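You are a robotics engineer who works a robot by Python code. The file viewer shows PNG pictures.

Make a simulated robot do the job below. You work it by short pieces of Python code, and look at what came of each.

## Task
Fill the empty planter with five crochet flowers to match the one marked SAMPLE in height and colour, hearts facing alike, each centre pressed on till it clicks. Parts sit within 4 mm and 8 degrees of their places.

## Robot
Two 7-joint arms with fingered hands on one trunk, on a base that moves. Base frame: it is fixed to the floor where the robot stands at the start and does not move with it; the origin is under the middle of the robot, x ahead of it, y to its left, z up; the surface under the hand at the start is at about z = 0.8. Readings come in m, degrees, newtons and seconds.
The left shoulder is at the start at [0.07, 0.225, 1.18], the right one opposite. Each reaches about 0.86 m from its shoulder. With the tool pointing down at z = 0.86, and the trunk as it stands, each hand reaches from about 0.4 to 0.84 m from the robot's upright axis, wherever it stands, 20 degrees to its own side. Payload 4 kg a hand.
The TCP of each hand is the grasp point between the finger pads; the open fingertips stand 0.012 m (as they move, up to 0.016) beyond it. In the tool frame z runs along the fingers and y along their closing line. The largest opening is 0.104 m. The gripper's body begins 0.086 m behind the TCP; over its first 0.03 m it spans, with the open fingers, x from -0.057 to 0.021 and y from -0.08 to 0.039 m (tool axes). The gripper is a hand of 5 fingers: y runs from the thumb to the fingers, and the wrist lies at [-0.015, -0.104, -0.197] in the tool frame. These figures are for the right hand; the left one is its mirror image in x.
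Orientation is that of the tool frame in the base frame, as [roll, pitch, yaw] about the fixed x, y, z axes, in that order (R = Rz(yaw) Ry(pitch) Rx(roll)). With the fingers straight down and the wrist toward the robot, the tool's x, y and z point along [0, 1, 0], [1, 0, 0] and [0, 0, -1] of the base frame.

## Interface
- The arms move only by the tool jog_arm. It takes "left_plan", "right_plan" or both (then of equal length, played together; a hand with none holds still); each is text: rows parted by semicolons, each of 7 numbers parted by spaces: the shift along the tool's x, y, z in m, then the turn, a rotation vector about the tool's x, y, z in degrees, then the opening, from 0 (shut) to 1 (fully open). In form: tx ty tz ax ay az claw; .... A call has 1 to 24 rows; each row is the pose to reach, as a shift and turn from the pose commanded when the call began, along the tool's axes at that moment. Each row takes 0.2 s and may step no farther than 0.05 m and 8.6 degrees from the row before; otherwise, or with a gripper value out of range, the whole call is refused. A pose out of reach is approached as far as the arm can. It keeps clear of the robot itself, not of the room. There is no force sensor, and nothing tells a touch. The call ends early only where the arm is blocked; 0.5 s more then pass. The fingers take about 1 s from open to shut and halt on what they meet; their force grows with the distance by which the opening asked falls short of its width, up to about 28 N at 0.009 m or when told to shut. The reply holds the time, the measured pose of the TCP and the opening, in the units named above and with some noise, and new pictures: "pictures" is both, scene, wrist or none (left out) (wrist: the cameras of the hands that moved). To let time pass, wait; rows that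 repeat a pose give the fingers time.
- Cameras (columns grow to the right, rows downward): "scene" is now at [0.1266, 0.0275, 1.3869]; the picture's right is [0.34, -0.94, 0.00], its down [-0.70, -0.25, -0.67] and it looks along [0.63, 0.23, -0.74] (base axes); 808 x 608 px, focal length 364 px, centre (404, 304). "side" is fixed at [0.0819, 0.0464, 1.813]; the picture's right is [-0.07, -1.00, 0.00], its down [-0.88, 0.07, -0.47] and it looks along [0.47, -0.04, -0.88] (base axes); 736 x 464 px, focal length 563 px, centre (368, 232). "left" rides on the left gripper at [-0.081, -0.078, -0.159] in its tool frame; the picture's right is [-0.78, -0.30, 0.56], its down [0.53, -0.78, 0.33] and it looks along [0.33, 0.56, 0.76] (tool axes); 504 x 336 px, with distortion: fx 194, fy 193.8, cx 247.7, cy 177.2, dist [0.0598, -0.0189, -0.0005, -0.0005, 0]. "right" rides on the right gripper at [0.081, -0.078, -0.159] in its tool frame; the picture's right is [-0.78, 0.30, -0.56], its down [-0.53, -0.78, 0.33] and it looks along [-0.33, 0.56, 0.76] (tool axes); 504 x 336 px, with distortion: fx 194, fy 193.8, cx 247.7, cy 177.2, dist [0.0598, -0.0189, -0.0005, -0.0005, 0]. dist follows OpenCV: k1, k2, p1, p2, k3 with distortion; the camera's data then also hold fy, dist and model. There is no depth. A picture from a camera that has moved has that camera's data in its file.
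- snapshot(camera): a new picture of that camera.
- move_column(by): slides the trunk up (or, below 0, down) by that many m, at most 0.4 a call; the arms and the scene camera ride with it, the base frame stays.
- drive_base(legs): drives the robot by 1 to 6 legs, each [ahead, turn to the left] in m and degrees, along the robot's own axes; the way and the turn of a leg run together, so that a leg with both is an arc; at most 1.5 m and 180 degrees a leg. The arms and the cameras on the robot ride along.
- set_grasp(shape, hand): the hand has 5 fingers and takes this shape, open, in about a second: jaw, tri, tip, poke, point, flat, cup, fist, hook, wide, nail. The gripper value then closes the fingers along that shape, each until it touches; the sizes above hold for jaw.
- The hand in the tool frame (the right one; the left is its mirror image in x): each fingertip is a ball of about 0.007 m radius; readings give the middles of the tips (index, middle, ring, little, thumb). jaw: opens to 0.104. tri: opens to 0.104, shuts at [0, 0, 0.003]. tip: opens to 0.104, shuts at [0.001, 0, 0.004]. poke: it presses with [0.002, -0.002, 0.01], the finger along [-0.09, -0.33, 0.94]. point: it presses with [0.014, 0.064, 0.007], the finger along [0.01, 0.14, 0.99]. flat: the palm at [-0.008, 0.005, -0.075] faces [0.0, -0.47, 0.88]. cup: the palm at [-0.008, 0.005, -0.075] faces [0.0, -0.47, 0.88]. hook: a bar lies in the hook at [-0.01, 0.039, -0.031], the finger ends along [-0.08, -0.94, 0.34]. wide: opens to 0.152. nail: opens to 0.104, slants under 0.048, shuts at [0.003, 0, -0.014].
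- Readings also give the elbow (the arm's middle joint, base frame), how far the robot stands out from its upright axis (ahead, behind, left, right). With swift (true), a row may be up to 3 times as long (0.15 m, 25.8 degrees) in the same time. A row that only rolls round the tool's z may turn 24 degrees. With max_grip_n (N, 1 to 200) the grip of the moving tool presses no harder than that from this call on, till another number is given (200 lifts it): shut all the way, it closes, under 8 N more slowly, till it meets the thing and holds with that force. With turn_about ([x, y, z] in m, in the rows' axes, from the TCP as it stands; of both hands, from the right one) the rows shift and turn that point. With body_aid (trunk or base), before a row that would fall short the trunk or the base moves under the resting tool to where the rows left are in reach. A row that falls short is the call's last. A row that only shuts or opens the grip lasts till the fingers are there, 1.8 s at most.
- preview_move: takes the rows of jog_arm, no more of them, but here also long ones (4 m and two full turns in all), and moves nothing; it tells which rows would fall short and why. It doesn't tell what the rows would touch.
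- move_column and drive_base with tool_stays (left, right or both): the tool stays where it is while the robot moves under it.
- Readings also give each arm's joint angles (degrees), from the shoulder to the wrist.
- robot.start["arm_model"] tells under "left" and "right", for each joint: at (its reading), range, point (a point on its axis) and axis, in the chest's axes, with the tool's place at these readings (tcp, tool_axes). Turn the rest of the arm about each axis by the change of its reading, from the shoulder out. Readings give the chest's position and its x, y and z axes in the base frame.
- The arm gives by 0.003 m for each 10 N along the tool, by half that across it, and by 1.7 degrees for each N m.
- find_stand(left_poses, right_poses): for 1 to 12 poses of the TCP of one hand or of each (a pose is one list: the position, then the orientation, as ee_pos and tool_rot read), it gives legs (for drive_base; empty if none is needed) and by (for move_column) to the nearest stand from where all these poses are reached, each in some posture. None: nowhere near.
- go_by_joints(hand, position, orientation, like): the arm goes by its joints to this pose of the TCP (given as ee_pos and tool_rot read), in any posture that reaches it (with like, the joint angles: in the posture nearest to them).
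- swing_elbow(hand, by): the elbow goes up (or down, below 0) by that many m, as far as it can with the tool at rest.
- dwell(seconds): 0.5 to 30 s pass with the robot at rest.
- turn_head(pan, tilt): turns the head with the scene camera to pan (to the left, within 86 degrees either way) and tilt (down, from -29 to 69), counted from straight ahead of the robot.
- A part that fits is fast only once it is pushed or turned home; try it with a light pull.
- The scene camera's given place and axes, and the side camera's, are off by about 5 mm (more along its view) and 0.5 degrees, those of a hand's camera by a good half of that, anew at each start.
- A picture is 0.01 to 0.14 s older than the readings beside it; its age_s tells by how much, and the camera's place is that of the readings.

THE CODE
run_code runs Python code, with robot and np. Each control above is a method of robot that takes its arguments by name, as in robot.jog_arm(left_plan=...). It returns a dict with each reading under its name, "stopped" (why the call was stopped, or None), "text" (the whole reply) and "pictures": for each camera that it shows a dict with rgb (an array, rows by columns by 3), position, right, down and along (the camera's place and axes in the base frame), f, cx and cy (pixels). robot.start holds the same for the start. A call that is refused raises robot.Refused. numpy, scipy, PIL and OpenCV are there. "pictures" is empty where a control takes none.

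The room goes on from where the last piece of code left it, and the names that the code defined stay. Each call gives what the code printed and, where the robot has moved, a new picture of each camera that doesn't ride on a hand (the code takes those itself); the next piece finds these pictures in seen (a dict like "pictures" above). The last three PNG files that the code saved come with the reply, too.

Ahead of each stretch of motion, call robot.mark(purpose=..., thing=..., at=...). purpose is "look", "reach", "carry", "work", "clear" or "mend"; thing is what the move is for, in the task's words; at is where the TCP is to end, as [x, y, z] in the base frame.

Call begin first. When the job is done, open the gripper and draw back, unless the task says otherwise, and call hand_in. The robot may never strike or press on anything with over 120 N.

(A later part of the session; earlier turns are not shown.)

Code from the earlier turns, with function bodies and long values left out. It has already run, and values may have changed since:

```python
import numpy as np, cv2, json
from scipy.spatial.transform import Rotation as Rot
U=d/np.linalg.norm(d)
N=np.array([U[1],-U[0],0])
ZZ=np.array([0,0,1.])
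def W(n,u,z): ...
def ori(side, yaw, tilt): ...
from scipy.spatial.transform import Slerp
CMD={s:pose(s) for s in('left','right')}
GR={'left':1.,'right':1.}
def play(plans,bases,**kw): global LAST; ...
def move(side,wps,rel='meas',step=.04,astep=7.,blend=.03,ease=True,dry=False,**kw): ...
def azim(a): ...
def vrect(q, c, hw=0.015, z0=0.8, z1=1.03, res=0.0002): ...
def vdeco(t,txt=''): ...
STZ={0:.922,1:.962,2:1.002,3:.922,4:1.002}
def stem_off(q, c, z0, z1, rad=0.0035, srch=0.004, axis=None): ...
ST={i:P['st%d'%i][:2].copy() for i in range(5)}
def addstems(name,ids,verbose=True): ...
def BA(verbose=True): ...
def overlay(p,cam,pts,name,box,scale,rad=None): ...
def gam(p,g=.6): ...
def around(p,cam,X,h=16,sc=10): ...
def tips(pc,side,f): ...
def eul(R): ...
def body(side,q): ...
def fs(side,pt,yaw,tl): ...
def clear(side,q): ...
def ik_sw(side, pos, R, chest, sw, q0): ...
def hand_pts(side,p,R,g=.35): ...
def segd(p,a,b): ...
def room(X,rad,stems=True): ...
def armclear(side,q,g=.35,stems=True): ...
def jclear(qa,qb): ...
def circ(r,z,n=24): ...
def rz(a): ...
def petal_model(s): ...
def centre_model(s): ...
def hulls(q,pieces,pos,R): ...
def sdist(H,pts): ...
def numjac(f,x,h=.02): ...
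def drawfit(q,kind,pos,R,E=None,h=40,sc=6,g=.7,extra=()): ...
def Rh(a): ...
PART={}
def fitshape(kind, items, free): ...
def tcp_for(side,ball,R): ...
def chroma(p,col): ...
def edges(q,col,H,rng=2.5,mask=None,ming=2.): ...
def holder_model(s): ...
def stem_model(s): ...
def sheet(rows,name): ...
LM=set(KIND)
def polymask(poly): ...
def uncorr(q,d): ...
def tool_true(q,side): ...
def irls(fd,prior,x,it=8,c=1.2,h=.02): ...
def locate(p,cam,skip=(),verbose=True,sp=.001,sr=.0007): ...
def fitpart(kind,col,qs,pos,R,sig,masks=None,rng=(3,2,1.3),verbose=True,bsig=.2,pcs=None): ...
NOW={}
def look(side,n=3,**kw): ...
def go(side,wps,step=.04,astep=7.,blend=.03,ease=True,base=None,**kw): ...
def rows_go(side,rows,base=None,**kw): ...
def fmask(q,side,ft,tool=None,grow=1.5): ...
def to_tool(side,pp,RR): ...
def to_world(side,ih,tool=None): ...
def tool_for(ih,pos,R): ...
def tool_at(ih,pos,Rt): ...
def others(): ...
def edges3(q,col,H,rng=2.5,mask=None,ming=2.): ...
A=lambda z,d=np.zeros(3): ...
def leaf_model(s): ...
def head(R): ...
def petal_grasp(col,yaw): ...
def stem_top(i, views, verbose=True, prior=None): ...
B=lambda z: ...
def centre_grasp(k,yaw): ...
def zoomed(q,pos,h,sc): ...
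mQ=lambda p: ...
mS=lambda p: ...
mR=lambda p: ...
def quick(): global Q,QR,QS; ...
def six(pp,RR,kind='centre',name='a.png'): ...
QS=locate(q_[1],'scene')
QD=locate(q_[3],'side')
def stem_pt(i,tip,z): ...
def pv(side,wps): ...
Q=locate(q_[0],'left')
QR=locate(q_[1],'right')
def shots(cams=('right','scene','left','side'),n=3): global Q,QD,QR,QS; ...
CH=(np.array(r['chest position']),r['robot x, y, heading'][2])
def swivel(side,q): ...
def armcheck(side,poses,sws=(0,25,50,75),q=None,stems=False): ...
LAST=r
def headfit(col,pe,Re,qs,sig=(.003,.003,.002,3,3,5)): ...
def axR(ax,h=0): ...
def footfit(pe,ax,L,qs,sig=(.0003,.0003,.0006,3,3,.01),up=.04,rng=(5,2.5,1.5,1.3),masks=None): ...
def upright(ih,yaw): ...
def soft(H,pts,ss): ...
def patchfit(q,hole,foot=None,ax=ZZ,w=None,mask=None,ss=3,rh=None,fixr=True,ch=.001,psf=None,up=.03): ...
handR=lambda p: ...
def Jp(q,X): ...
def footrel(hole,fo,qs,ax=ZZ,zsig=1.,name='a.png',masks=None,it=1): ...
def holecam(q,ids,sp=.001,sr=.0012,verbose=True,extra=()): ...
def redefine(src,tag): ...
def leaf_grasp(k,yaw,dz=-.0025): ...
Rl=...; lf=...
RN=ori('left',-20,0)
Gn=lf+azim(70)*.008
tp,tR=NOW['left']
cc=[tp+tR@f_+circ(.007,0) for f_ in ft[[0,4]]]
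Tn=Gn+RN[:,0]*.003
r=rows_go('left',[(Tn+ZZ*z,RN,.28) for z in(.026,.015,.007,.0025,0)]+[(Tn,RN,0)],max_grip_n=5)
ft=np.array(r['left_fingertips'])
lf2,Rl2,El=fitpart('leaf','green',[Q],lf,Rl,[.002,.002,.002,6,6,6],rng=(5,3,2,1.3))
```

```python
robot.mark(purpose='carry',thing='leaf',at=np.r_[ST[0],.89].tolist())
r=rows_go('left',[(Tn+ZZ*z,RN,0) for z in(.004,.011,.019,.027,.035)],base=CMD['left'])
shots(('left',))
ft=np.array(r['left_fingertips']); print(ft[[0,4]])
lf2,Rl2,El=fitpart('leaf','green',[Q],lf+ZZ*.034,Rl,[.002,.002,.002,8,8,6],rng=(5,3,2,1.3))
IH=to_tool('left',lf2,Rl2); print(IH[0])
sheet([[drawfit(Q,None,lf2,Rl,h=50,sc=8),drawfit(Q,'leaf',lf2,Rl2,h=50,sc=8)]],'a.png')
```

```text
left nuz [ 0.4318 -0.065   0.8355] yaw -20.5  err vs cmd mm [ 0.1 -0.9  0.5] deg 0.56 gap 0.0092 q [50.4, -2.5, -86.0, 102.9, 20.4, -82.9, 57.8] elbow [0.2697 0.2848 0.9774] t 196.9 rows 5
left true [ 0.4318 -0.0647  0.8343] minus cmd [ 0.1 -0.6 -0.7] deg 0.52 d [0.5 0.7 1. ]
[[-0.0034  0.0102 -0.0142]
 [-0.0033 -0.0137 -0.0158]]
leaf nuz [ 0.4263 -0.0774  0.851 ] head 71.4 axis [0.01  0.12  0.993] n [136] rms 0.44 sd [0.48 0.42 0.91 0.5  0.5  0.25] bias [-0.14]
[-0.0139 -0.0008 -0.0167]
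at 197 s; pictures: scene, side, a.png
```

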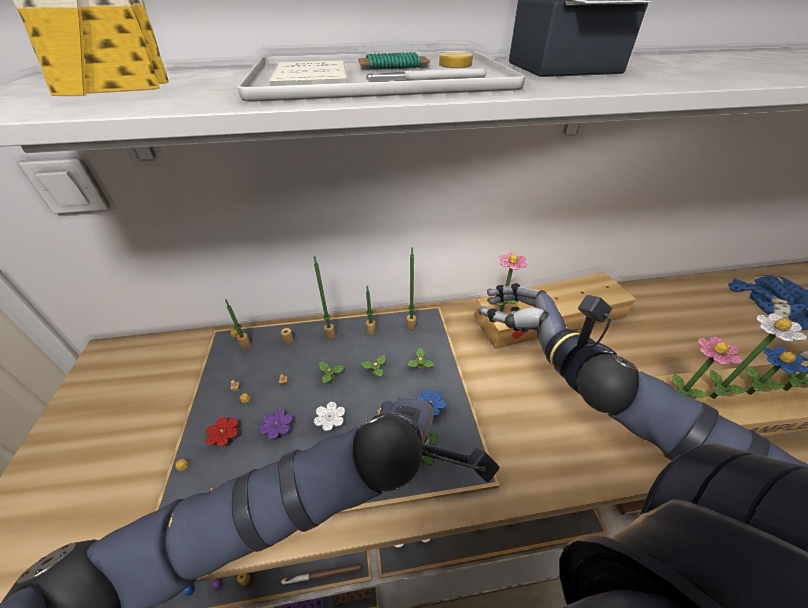

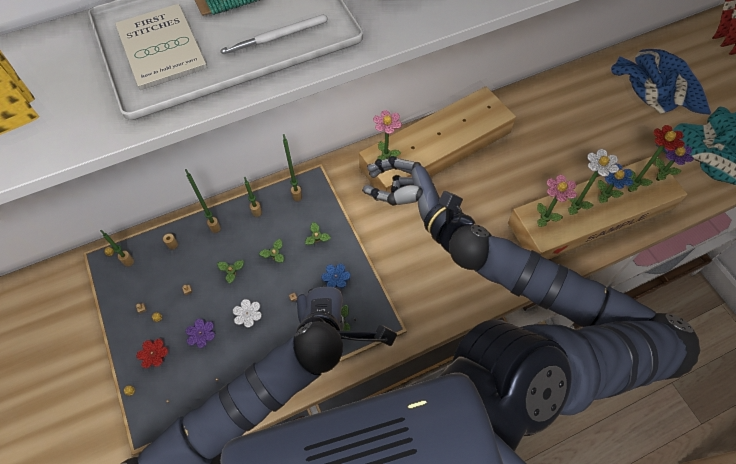

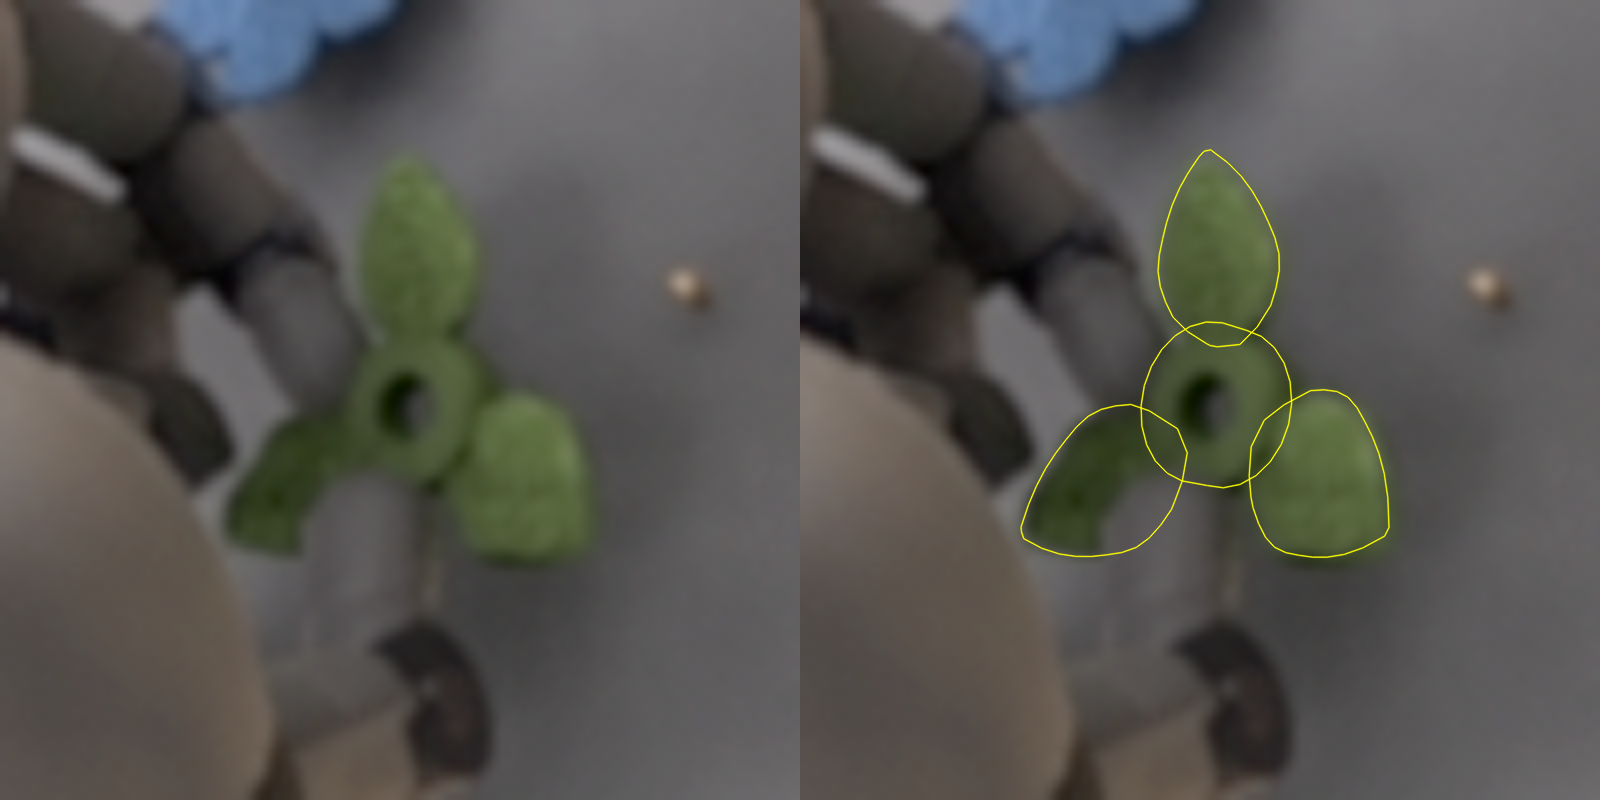

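```python
def level(side,ih,yaw,tilt):
    R=ori(side,yaw,tilt); a=R@ih[1][:,2]; r_=np.cross(a,ZZ); s=np.linalg.norm(r_); return Rot.from_rotvec(r_/max(s,1e-9)*np.arcsin(s)).as_matrix()@R
TIP=np.r_[ST[0],STZ[0]+.0175]
RT=level('left',IH,-3,0); T=TIP+ZZ*.014-RT@IH[0]
wl=[(W(.53,.06,.92),ori('left',-12,-3),0),(W(.66,.235,.955),RT,0),(T,RT,0)]
print(pv('left',wl+[(T-ZZ*.045,RT,0)]))
r=go('left',wl,blend=.05)
LM.discard('stem0'); shots()
lf2,Rl2=to_world('left',IH); print(r['left_fingertips'][0],r['left_fingertips'][4])
lf2,Rl2,El=fitpart('leaf','green',[Q,QS,QR],lf2,Rl2,[.002,.002,.002,8,8,6],rng=(4,2,1.3))
IH=to_tool('left',lf2,Rl2); print(IH[0])
TIP=stem_top(0,[(Q,.885,.915),(QS,.885,.915),(QR,.885,.915),(QD,.885,.915)])
cc=[TIP+circ(.0019,0),TIP-ZZ*.0175+circ(.0035,0)]
sheet([[drawfit(Q,None,lf2,Rl,h=40,sc=8),drawfit(Q,'leaf',lf2,Rl2,h=40,sc=8,extra=cc)],[drawfit(QS,'leaf',lf2,Rl2,h=20,sc=16,extra=cc),drawfit(QR,'leaf',lf2,Rl2,h=20,sc=16,extra=cc)]],'a.png')
```

```text
every row is in reach
left nuz [0.7303 0.2702 0.9415] yaw -3.1  err vs cmd mm [-0.4  1.2  3. ] deg 0.37 gap 0.0063 q [77.9, 1.8, -66.3, 40.4, 50.6, -61.8, 12.8] elbow [0.3293 0.3323 1.1211] t 200.2 rows 14
right true [ 0.6004 -0.2196  0.9788] minus cmd [ 0.4  0.4 -1.2] deg 0.26 d [-1.4 -1.   0. ]
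left true [0.731  0.2711 0.941 ] minus cmd [0.2 2.1 2.6] deg 0.31 d [-0.8  0.1  1.1]
[-0.0032, 0.0085, -0.0126] [-0.0022, -0.0127, -0.0152]
leaf nuz [0.7305 0.2568 0.9526] head 84.4 axis [-0.089  0.049  0.995] n [129, 41, 24] rms 0.35 sd [0.12 0.19 0.25 0.48 0.5  0.3 ] bias [0.29 0.2  0.33]
[-0.0129  0.     -0.0131]
stem 0 tip [0.7286 0.2528 0.9395] lean mm [-1.11 -0.63] sd [0.87 0.6 ] [(np.float64(-0.34), np.float64(8.0)), (np.float64(0.1), np.float64(7.7)), None, (np.float64(0.36), np.float64(7.6))]
at 200 s; pictures: scene, side, a.png
```

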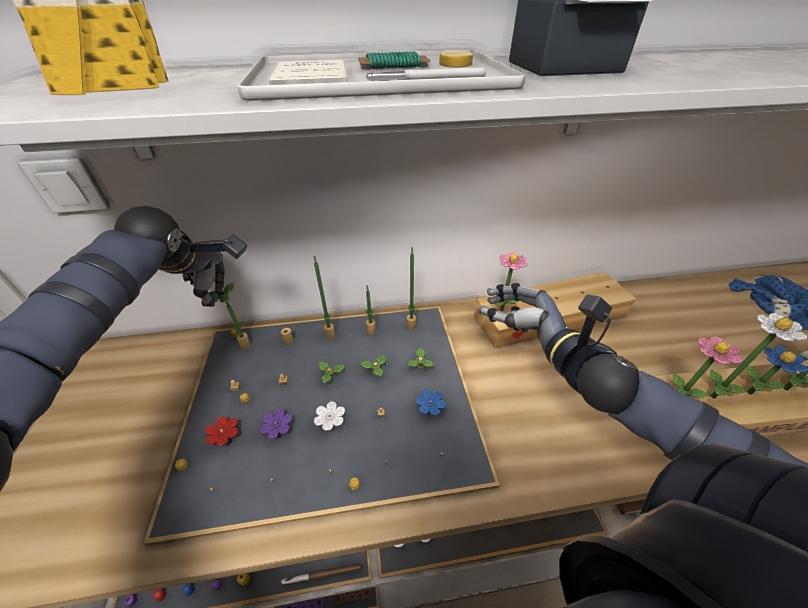

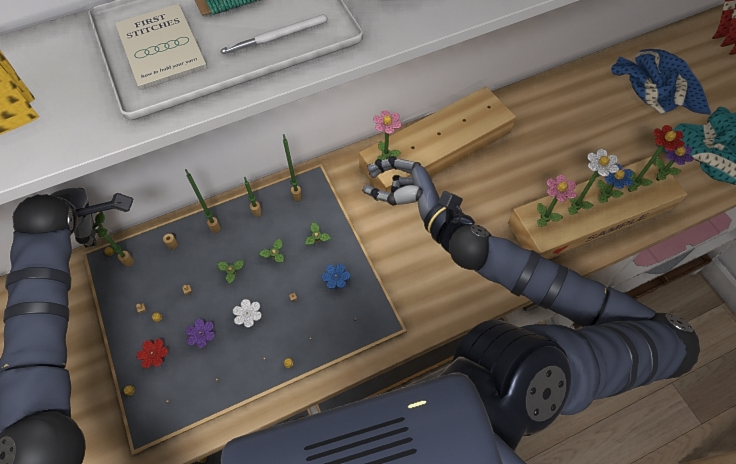

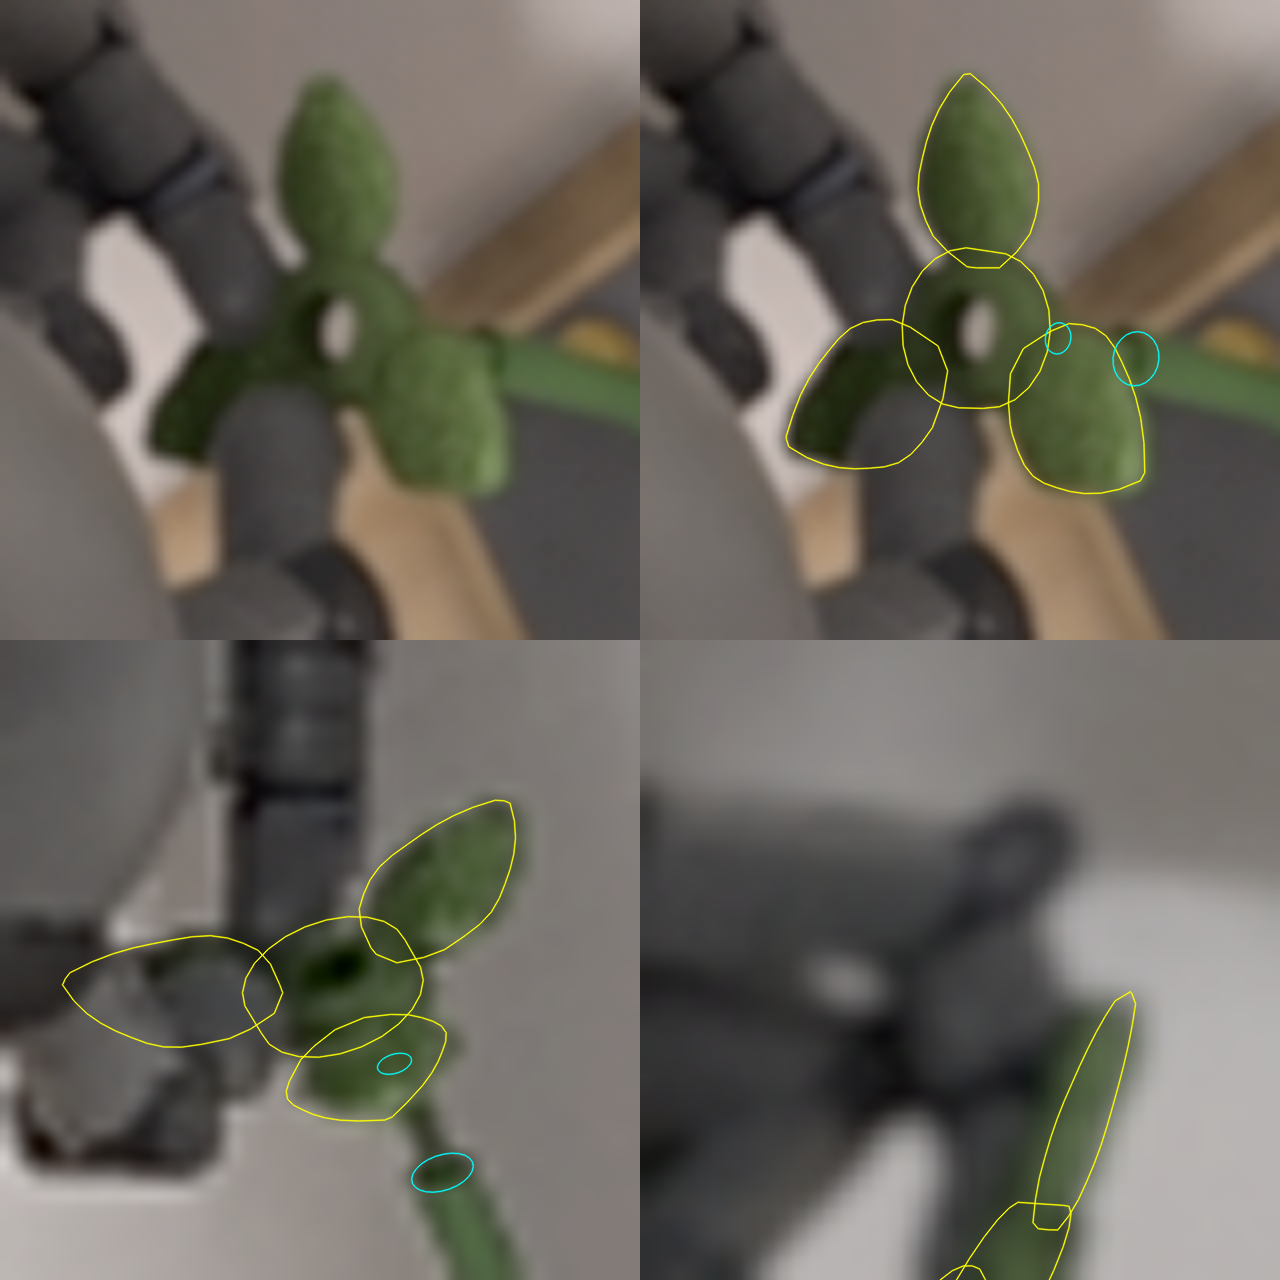

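```python
TIP=W(.7287,.2531,.9395)
RT=level('left',IH,-3,0); hubmid=(IH[0]-IH[1][:,2]*.003,IH[1])
T=TIP-RT@hubmid[0]
Rm=Slerp([0,1],Rot.from_matrix([NOW['left'][1],RT]))([.6])[0].as_matrix()
r=rows_go('left',[(TIP+ZZ*.010+(lf2-TIP)*np.array([.3,.3,0])-Rm@hubmid[0],Rm,0),(T+ZZ*.008,RT,0),(T+ZZ*.003,RT,0),(T-ZZ*.003,RT,0),(T-ZZ*.009,RT,0)])
shots(('left','scene'))
lf2,Rl2=to_world('left',IH); print(r['left_fingertips'][0],r['left_fingertips'][4])
lf2,Rl2,El=fitpart('leaf','green',[Q,QS],lf2,Rl2,[.002,.002,.002,8,8,6],rng=(4,2,1.3))
IH=to_tool('left',lf2,Rl2); print(IH[0])
TIP2=stem_top(0,[(Q,.88,.90),(QS,.88,.90)],prior=TIP)
cc=[TIP+circ(.0019,0),TIP-ZZ*.0175+circ(.0035,0)]
sheet([[drawfit(Q,None,lf2,Rl,h=40,sc=8),drawfit(Q,'leaf',lf2,Rl2,h=40,sc=8,extra=cc)],[drawfit(QS,None,lf2,Rl2,h=20,sc=16),drawfit(QS,'leaf',lf2,Rl2,h=20,sc=16,extra=cc)]],'a.png')
```

```text
left nuz [0.7277 0.2665 0.9226] yaw -2.0  err vs cmd mm [-0.3 -1.5 -0.1] deg 0.54 gap 0.0064 q [81.9, -3.7, -77.5, 29.2, 60.3, -61.1, 10.8] elbow [0.3421 0.3009 1.1394] t 201.6 rows 5
left true [0.7278 0.2667 0.9225] minus cmd [-0.2 -1.3 -0.2] deg 0.55 d [-0.1  0.1  0.3]
[-0.0031, 0.0106, -0.0123] [-0.0022, -0.0127, -0.0152]
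leaf nuz [0.7286 0.2518 0.9334] head 86.3 axis [ 0.035 -0.013  0.999] n [108, 37] rms 0.29 sd [0.14 0.35 0.47 0.53 0.49 0.29] bias [0.1 0.1]
[-0.013  -0.     -0.0133]
stem 0 tip [0.7299 0.2528 0.9395] lean mm [ 0.25 -0.55] sd [0.8 0.8] [(np.float64(0.41), np.float64(7.2)), (np.float64(0.24), np.float64(7.5))]
at 202 s; pictures: scene, side, a.png
```

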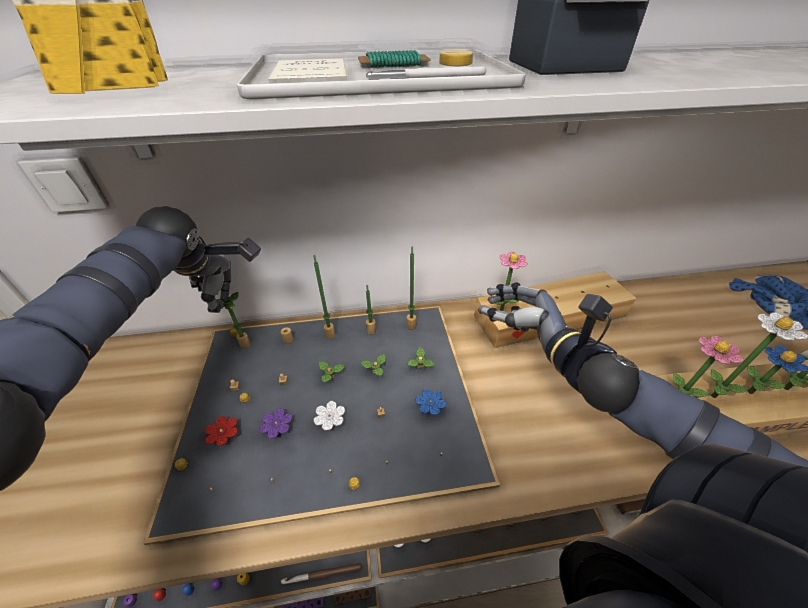

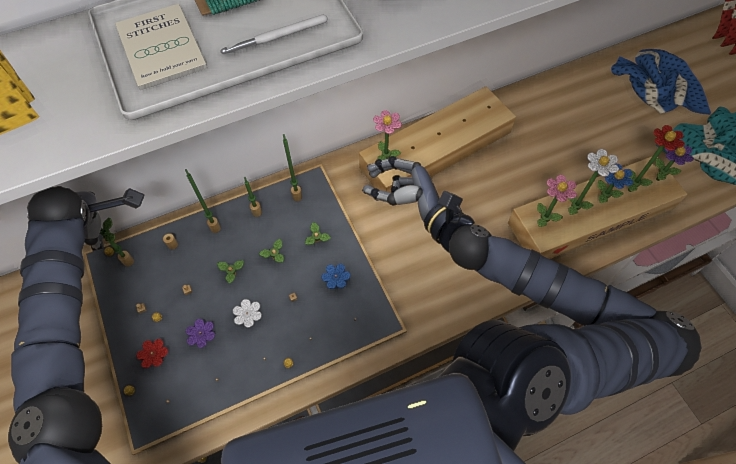

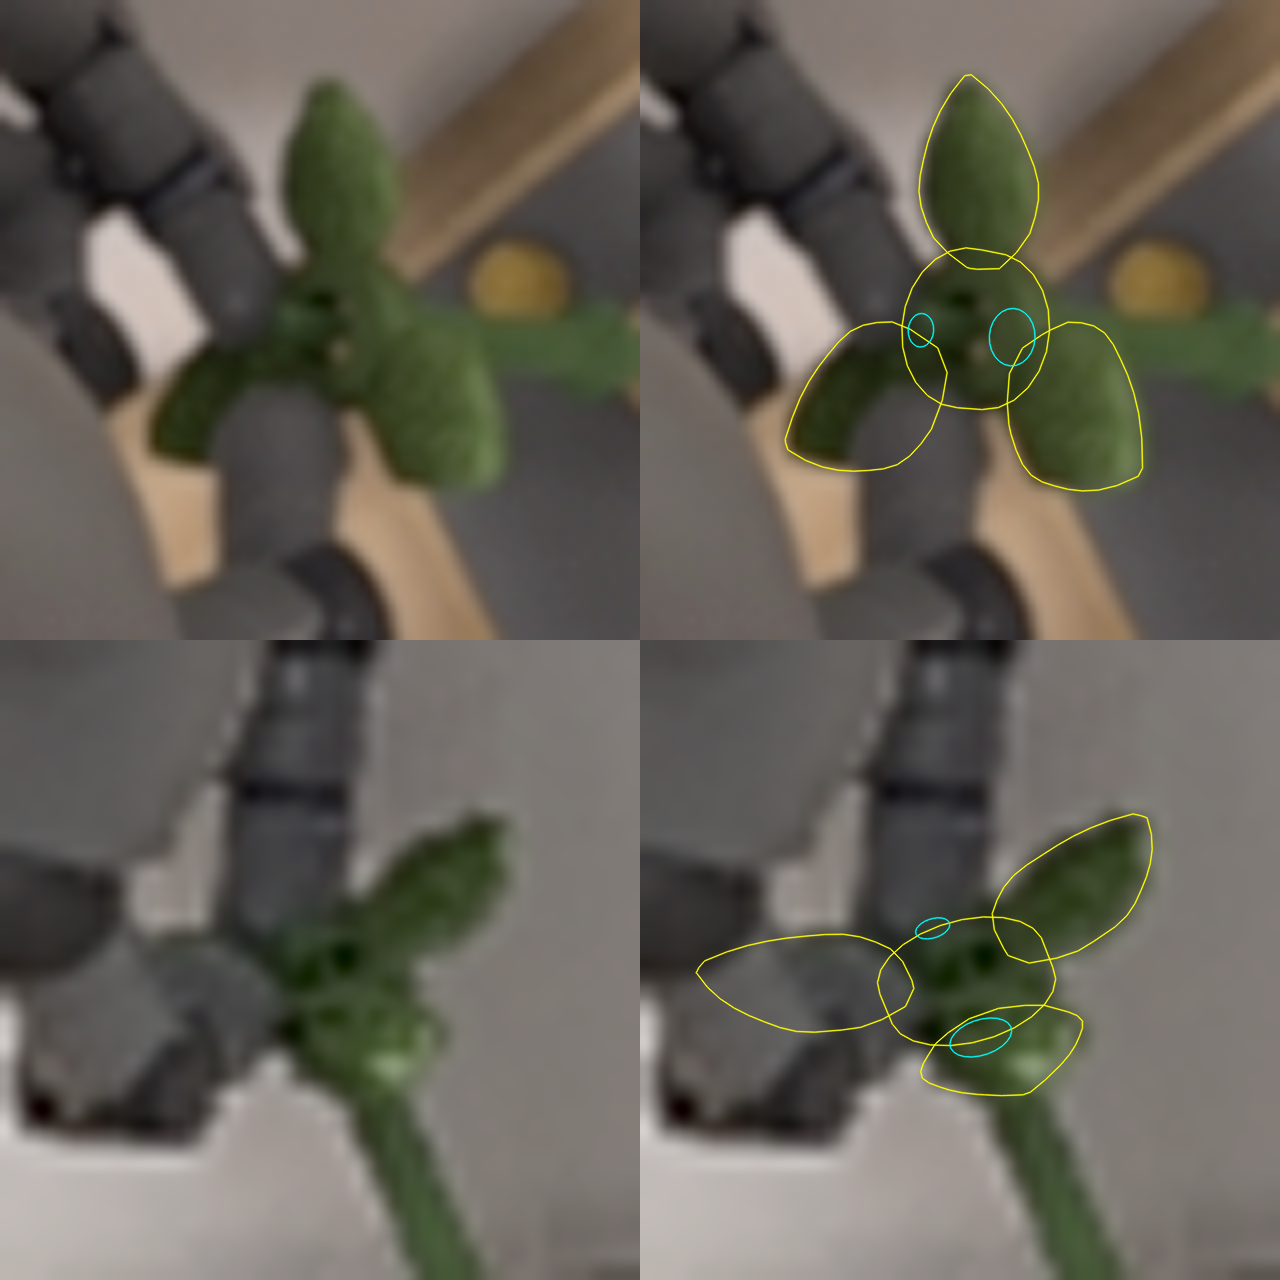

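```python
p0,R0_=CMD['left']; d=N*.0011+U*.0011
print(pv('left',[(p0+d-ZZ*.03,R0_,0)]))
r=rows_go('left',[(p0+d-ZZ*z,R0_,0) for z in(.001,.003,.006,.009,.013,.018)],base=CMD['left'])
shots(('left','scene'))
lf2,Rl2=to_world('left',IH); print(r['left_fingertips'][0],r['left_fingertips'][4])
lf2,Rl2,El=fitpart('leaf','green',[Q,QS],lf2,Rl2,[.002,.002,.002,8,8,6],rng=(4,2,1.3))
print(to_tool('left',lf2,Rl2)[0])
sheet([[drawfit(Q,None,lf2,Rl,h=40,sc=8),drawfit(QS,None,lf2,Rl2,h=20,sc=16)]],'a.png')
```

```text
every row is in reach
left nuz [0.7288 0.2674 0.9121] yaw -1.9  err vs cmd mm [-0.3 -1.7  7.4] deg 0.61 gap 0.0074 q [81.3, -5.1, -79.6, 25.7, 62.6, -58.1, 9.5] elbow [0.3399 0.293  1.1374] t 203.3 rows 6
left true [0.7296 0.2684 0.9111] minus cmd [ 0.4 -0.7  6.4] deg 0.60 d [-0.3  0.2  1.6]
[-0.0039, 0.0084, -0.0145] [-0.0018, -0.0127, -0.0162]
leaf nuz [0.7292 0.2521 0.9235] head 84.0 axis [-0.069  0.053  0.996] n [32, 7] rms 0.80 sd [0.72 0.98 1.25 1.16 1.96 1.36] bias [0.1  0.12]
[-0.0142 -0.0012 -0.0148]
at 203 s; pictures: scene, side, a.png
```

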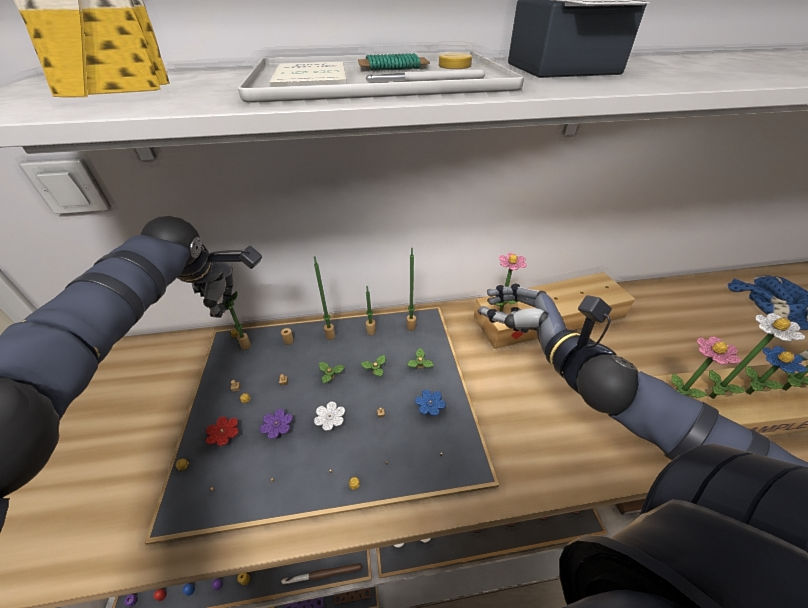

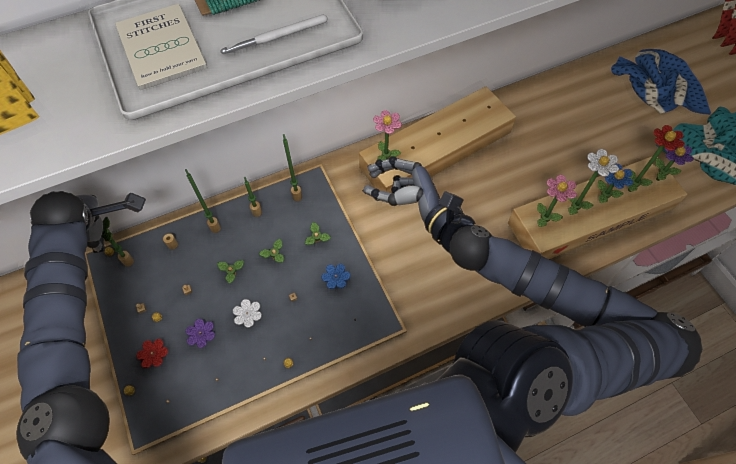

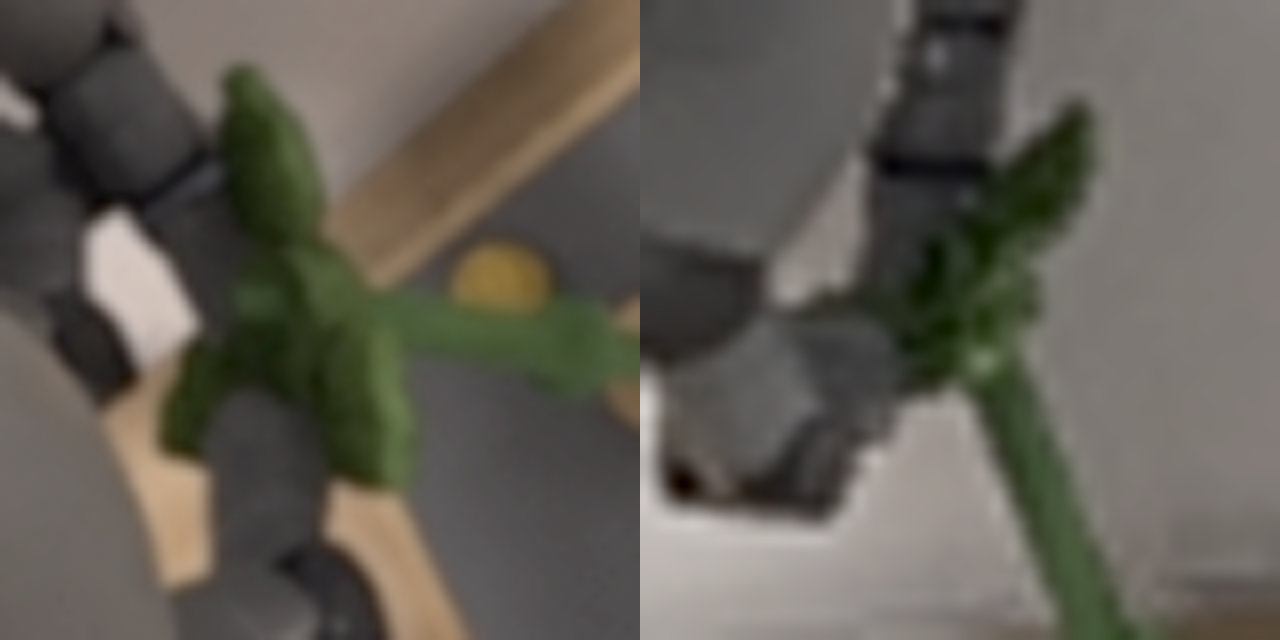

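```python
robot.mark(purpose='mend',thing='leaf on the short stem',at=(NOW['left'][0]+ZZ*.003).tolist())
p0,R0_=CMD['left']
r=rows_go('left',[(p0+ZZ*.005,R0_,0),(p0+ZZ*.009,R0_,0)],base=CMD['left'])
shots(('left','scene','side'))
print(r['left_fingertips'][0],r['left_fingertips'][4])
best=[]
for tl in(15,25):
    Rg=axR(np.sin(np.radians(tl))*U+np.cos(np.radians(tl))*ZZ,86)
    lf2,Rl2,El=fitpart('leaf','green',[Q,QS],W(.7295,.255,.931),Rg,[.002,.002,.002,8,8,6],rng=(5,3,2,1.3)); best.append((sum(map(len,El)),lf2,Rl2))
_,lf2,Rl2=max(best,key=lambda t:t[0])
print(to_tool('left',lf2,Rl2)[0])
TIP2=stem_top(0,[(Q,.88,.90),(QS,.88,.90),(QD,.88,.90)],prior=TIP)
cc=[TIP2+circ(.0019,0),TIP2-ZZ*.0175+circ(.0035,0)]
sheet([[drawfit(Q,None,lf2,Rl,h=40,sc=8),drawfit(Q,'leaf',lf2,Rl2,h=40,sc=8,extra=cc)],[drawfit(QS,None,lf2,Rl2,h=20,sc=16),drawfit(QS,'leaf',lf2,Rl2,h=20,sc=16,extra=cc)]],'a.png')
```

```text
left nuz [0.7281 0.2668 0.9142] yaw -2.0  err vs cmd mm [-1.  -2.3  0.6] deg 0.47 gap 0.0062 q [81.5, -4.2, -79.6, 27.7, 62.3, -59.3, 10.4] elbow [0.3409 0.2996 1.1395] t 204.0 rows 2
left true [0.7282 0.2678 0.9138] minus cmd [-0.9 -1.3  0.1] deg 0.47 d [-0.4  0.6  0.8]
[-0.0044, 0.0095, -0.0139] [-0.0019, -0.0135, -0.0154]
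leaf nuz [0.7292 0.2535 0.9305] head 89.1 axis [0.027 0.306 0.952] n [100, 38] rms 0.26 sd [0.18 0.39 0.51 0.38 0.47 0.36] bias [0.44 0.16]
leaf nuz [0.7292 0.2535 0.9305] head 89.0 axis [0.026 0.305 0.952] n [100, 37] rms 0.26 sd [0.18 0.4  0.52 0.39 0.49 0.33] bias [0.43 0.16]
[-0.0114 -0.0005 -0.0188]
stem 0 tip [0.7301 0.2506 0.9395] lean mm [ 0.41 -2.81] sd [0.73 0.61] [(np.float64(1.23), np.float64(7.5)), (np.float64(1.63), np.float64(7.5)), (np.float64(1.8), np.float64(7.4))]
at 204 s; pictures: scene, side, a.png
```

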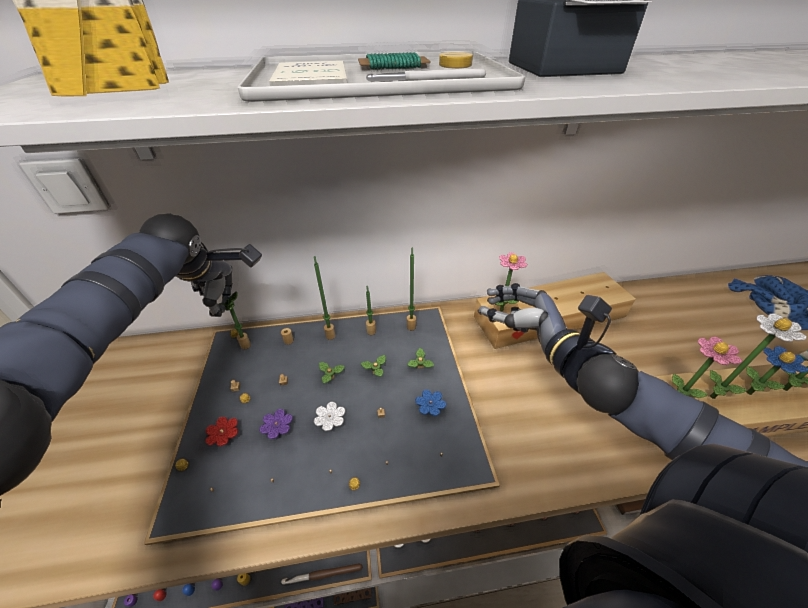

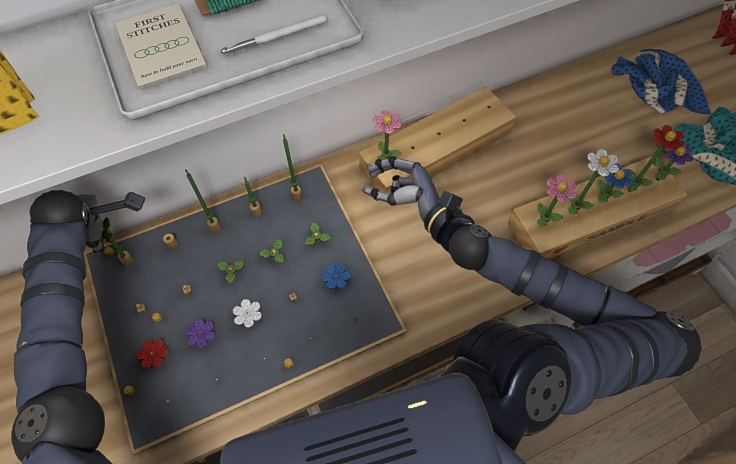

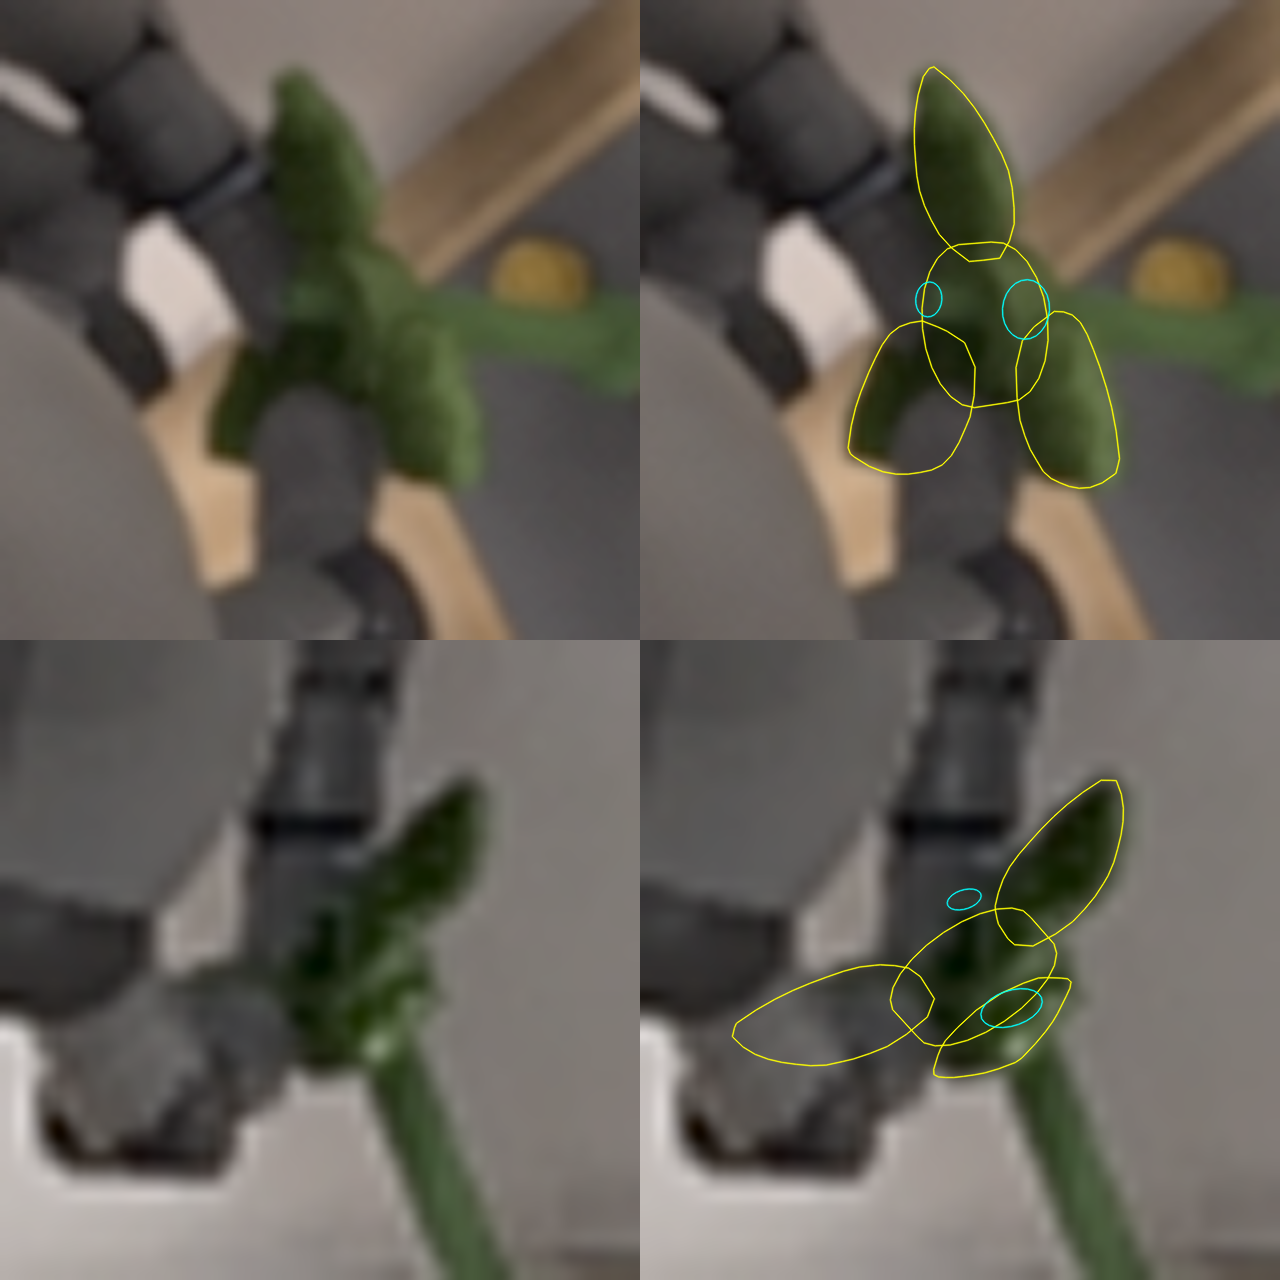

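```python
IH=to_tool('left',lf2,Rl2); tp,tR=NOW['left']; a_=Rl2[:,2]
piv=lf2-a_*.007+U*.0039-ZZ*.0012
rv=np.cross(a_,ZZ); rv=rv/np.linalg.norm(rv)*np.arccos(a_[2])
rows=[]
for k in(.2,.45,.7,.9,1.):
    Rk=Rot.from_rotvec(rv*k).as_matrix(); rows.append((piv+Rk@(tp-piv)+k*(N*.0004+U*.0012)-ZZ*(.0004+.0016*k),Rk@tR,0))
print(pv('left',rows+[(rows[-1][0]-ZZ*.02,rows[-1][1],0)]))
r=rows_go('left',rows)
shots(('left','scene','side'))
print(r['left_fingertips'][0],r['left_fingertips'][4])
lf2,Rl2=to_world('left',IH)
lf2,Rl2,El=fitpart('leaf','green',[Q,QS],lf2,Rl2,[.002,.002,.002,8,8,6],rng=(5,3,2,1.3))
print(to_tool('left',lf2,Rl2)[0])
TIP2=stem_top(0,[(Q,.88,.90),(QS,.88,.90),(QD,.88,.90)],prior=TIP)
cc=[TIP2+circ(.0019,0),TIP2-ZZ*.0175+circ(.0035,0)]
sheet([[drawfit(Q,None,lf2,Rl,h=40,sc=8),drawfit(Q,'leaf',lf2,Rl2,h=40,sc=8,extra=cc)],[drawfit(QS,None,lf2,Rl2,h=20,sc=16),drawfit(QS,'leaf',lf2,Rl2,h=20,sc=16,extra=cc)]],'a.png')
```

```text
every row is in reach
left nuz [0.7279 0.2706 0.9163] yaw -0.1  err vs cmd mm [-0.9 -0.5  0.3] deg 0.38 gap 0.0062 q [82.3, -8.4, -89.2, 29.6, 49.4, -62.6, 18.6] elbow [0.3428 0.2739 1.1417] t 205.5 rows 5
left true [0.7292 0.2706 0.9171] minus cmd [ 0.4 -0.5  1.1] deg 0.37 d [-1.1 -0.9  0.2]
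[-0.0044, 0.0095, -0.0139] [-0.0019, -0.0135, -0.0154]
leaf nuz [0.7296 0.2514 0.9301] head 89.1 axis [-0.002  0.063  0.998] n [112, 38] rms 0.45 sd [0.13 0.49 0.35 0.37 0.33 0.36] bias [ 0.31 -0.07]
[-0.0111 -0.0009 -0.0202]
stem 0 tip [0.7312 0.2513 0.9395] lean mm [ 1.49 -2.11] sd [0.64 0.76] [(np.float64(1.47), np.float64(7.3)), (np.float64(1.56), np.float64(7.1)), None]
at 205 s; pictures: scene, side, a.png
```

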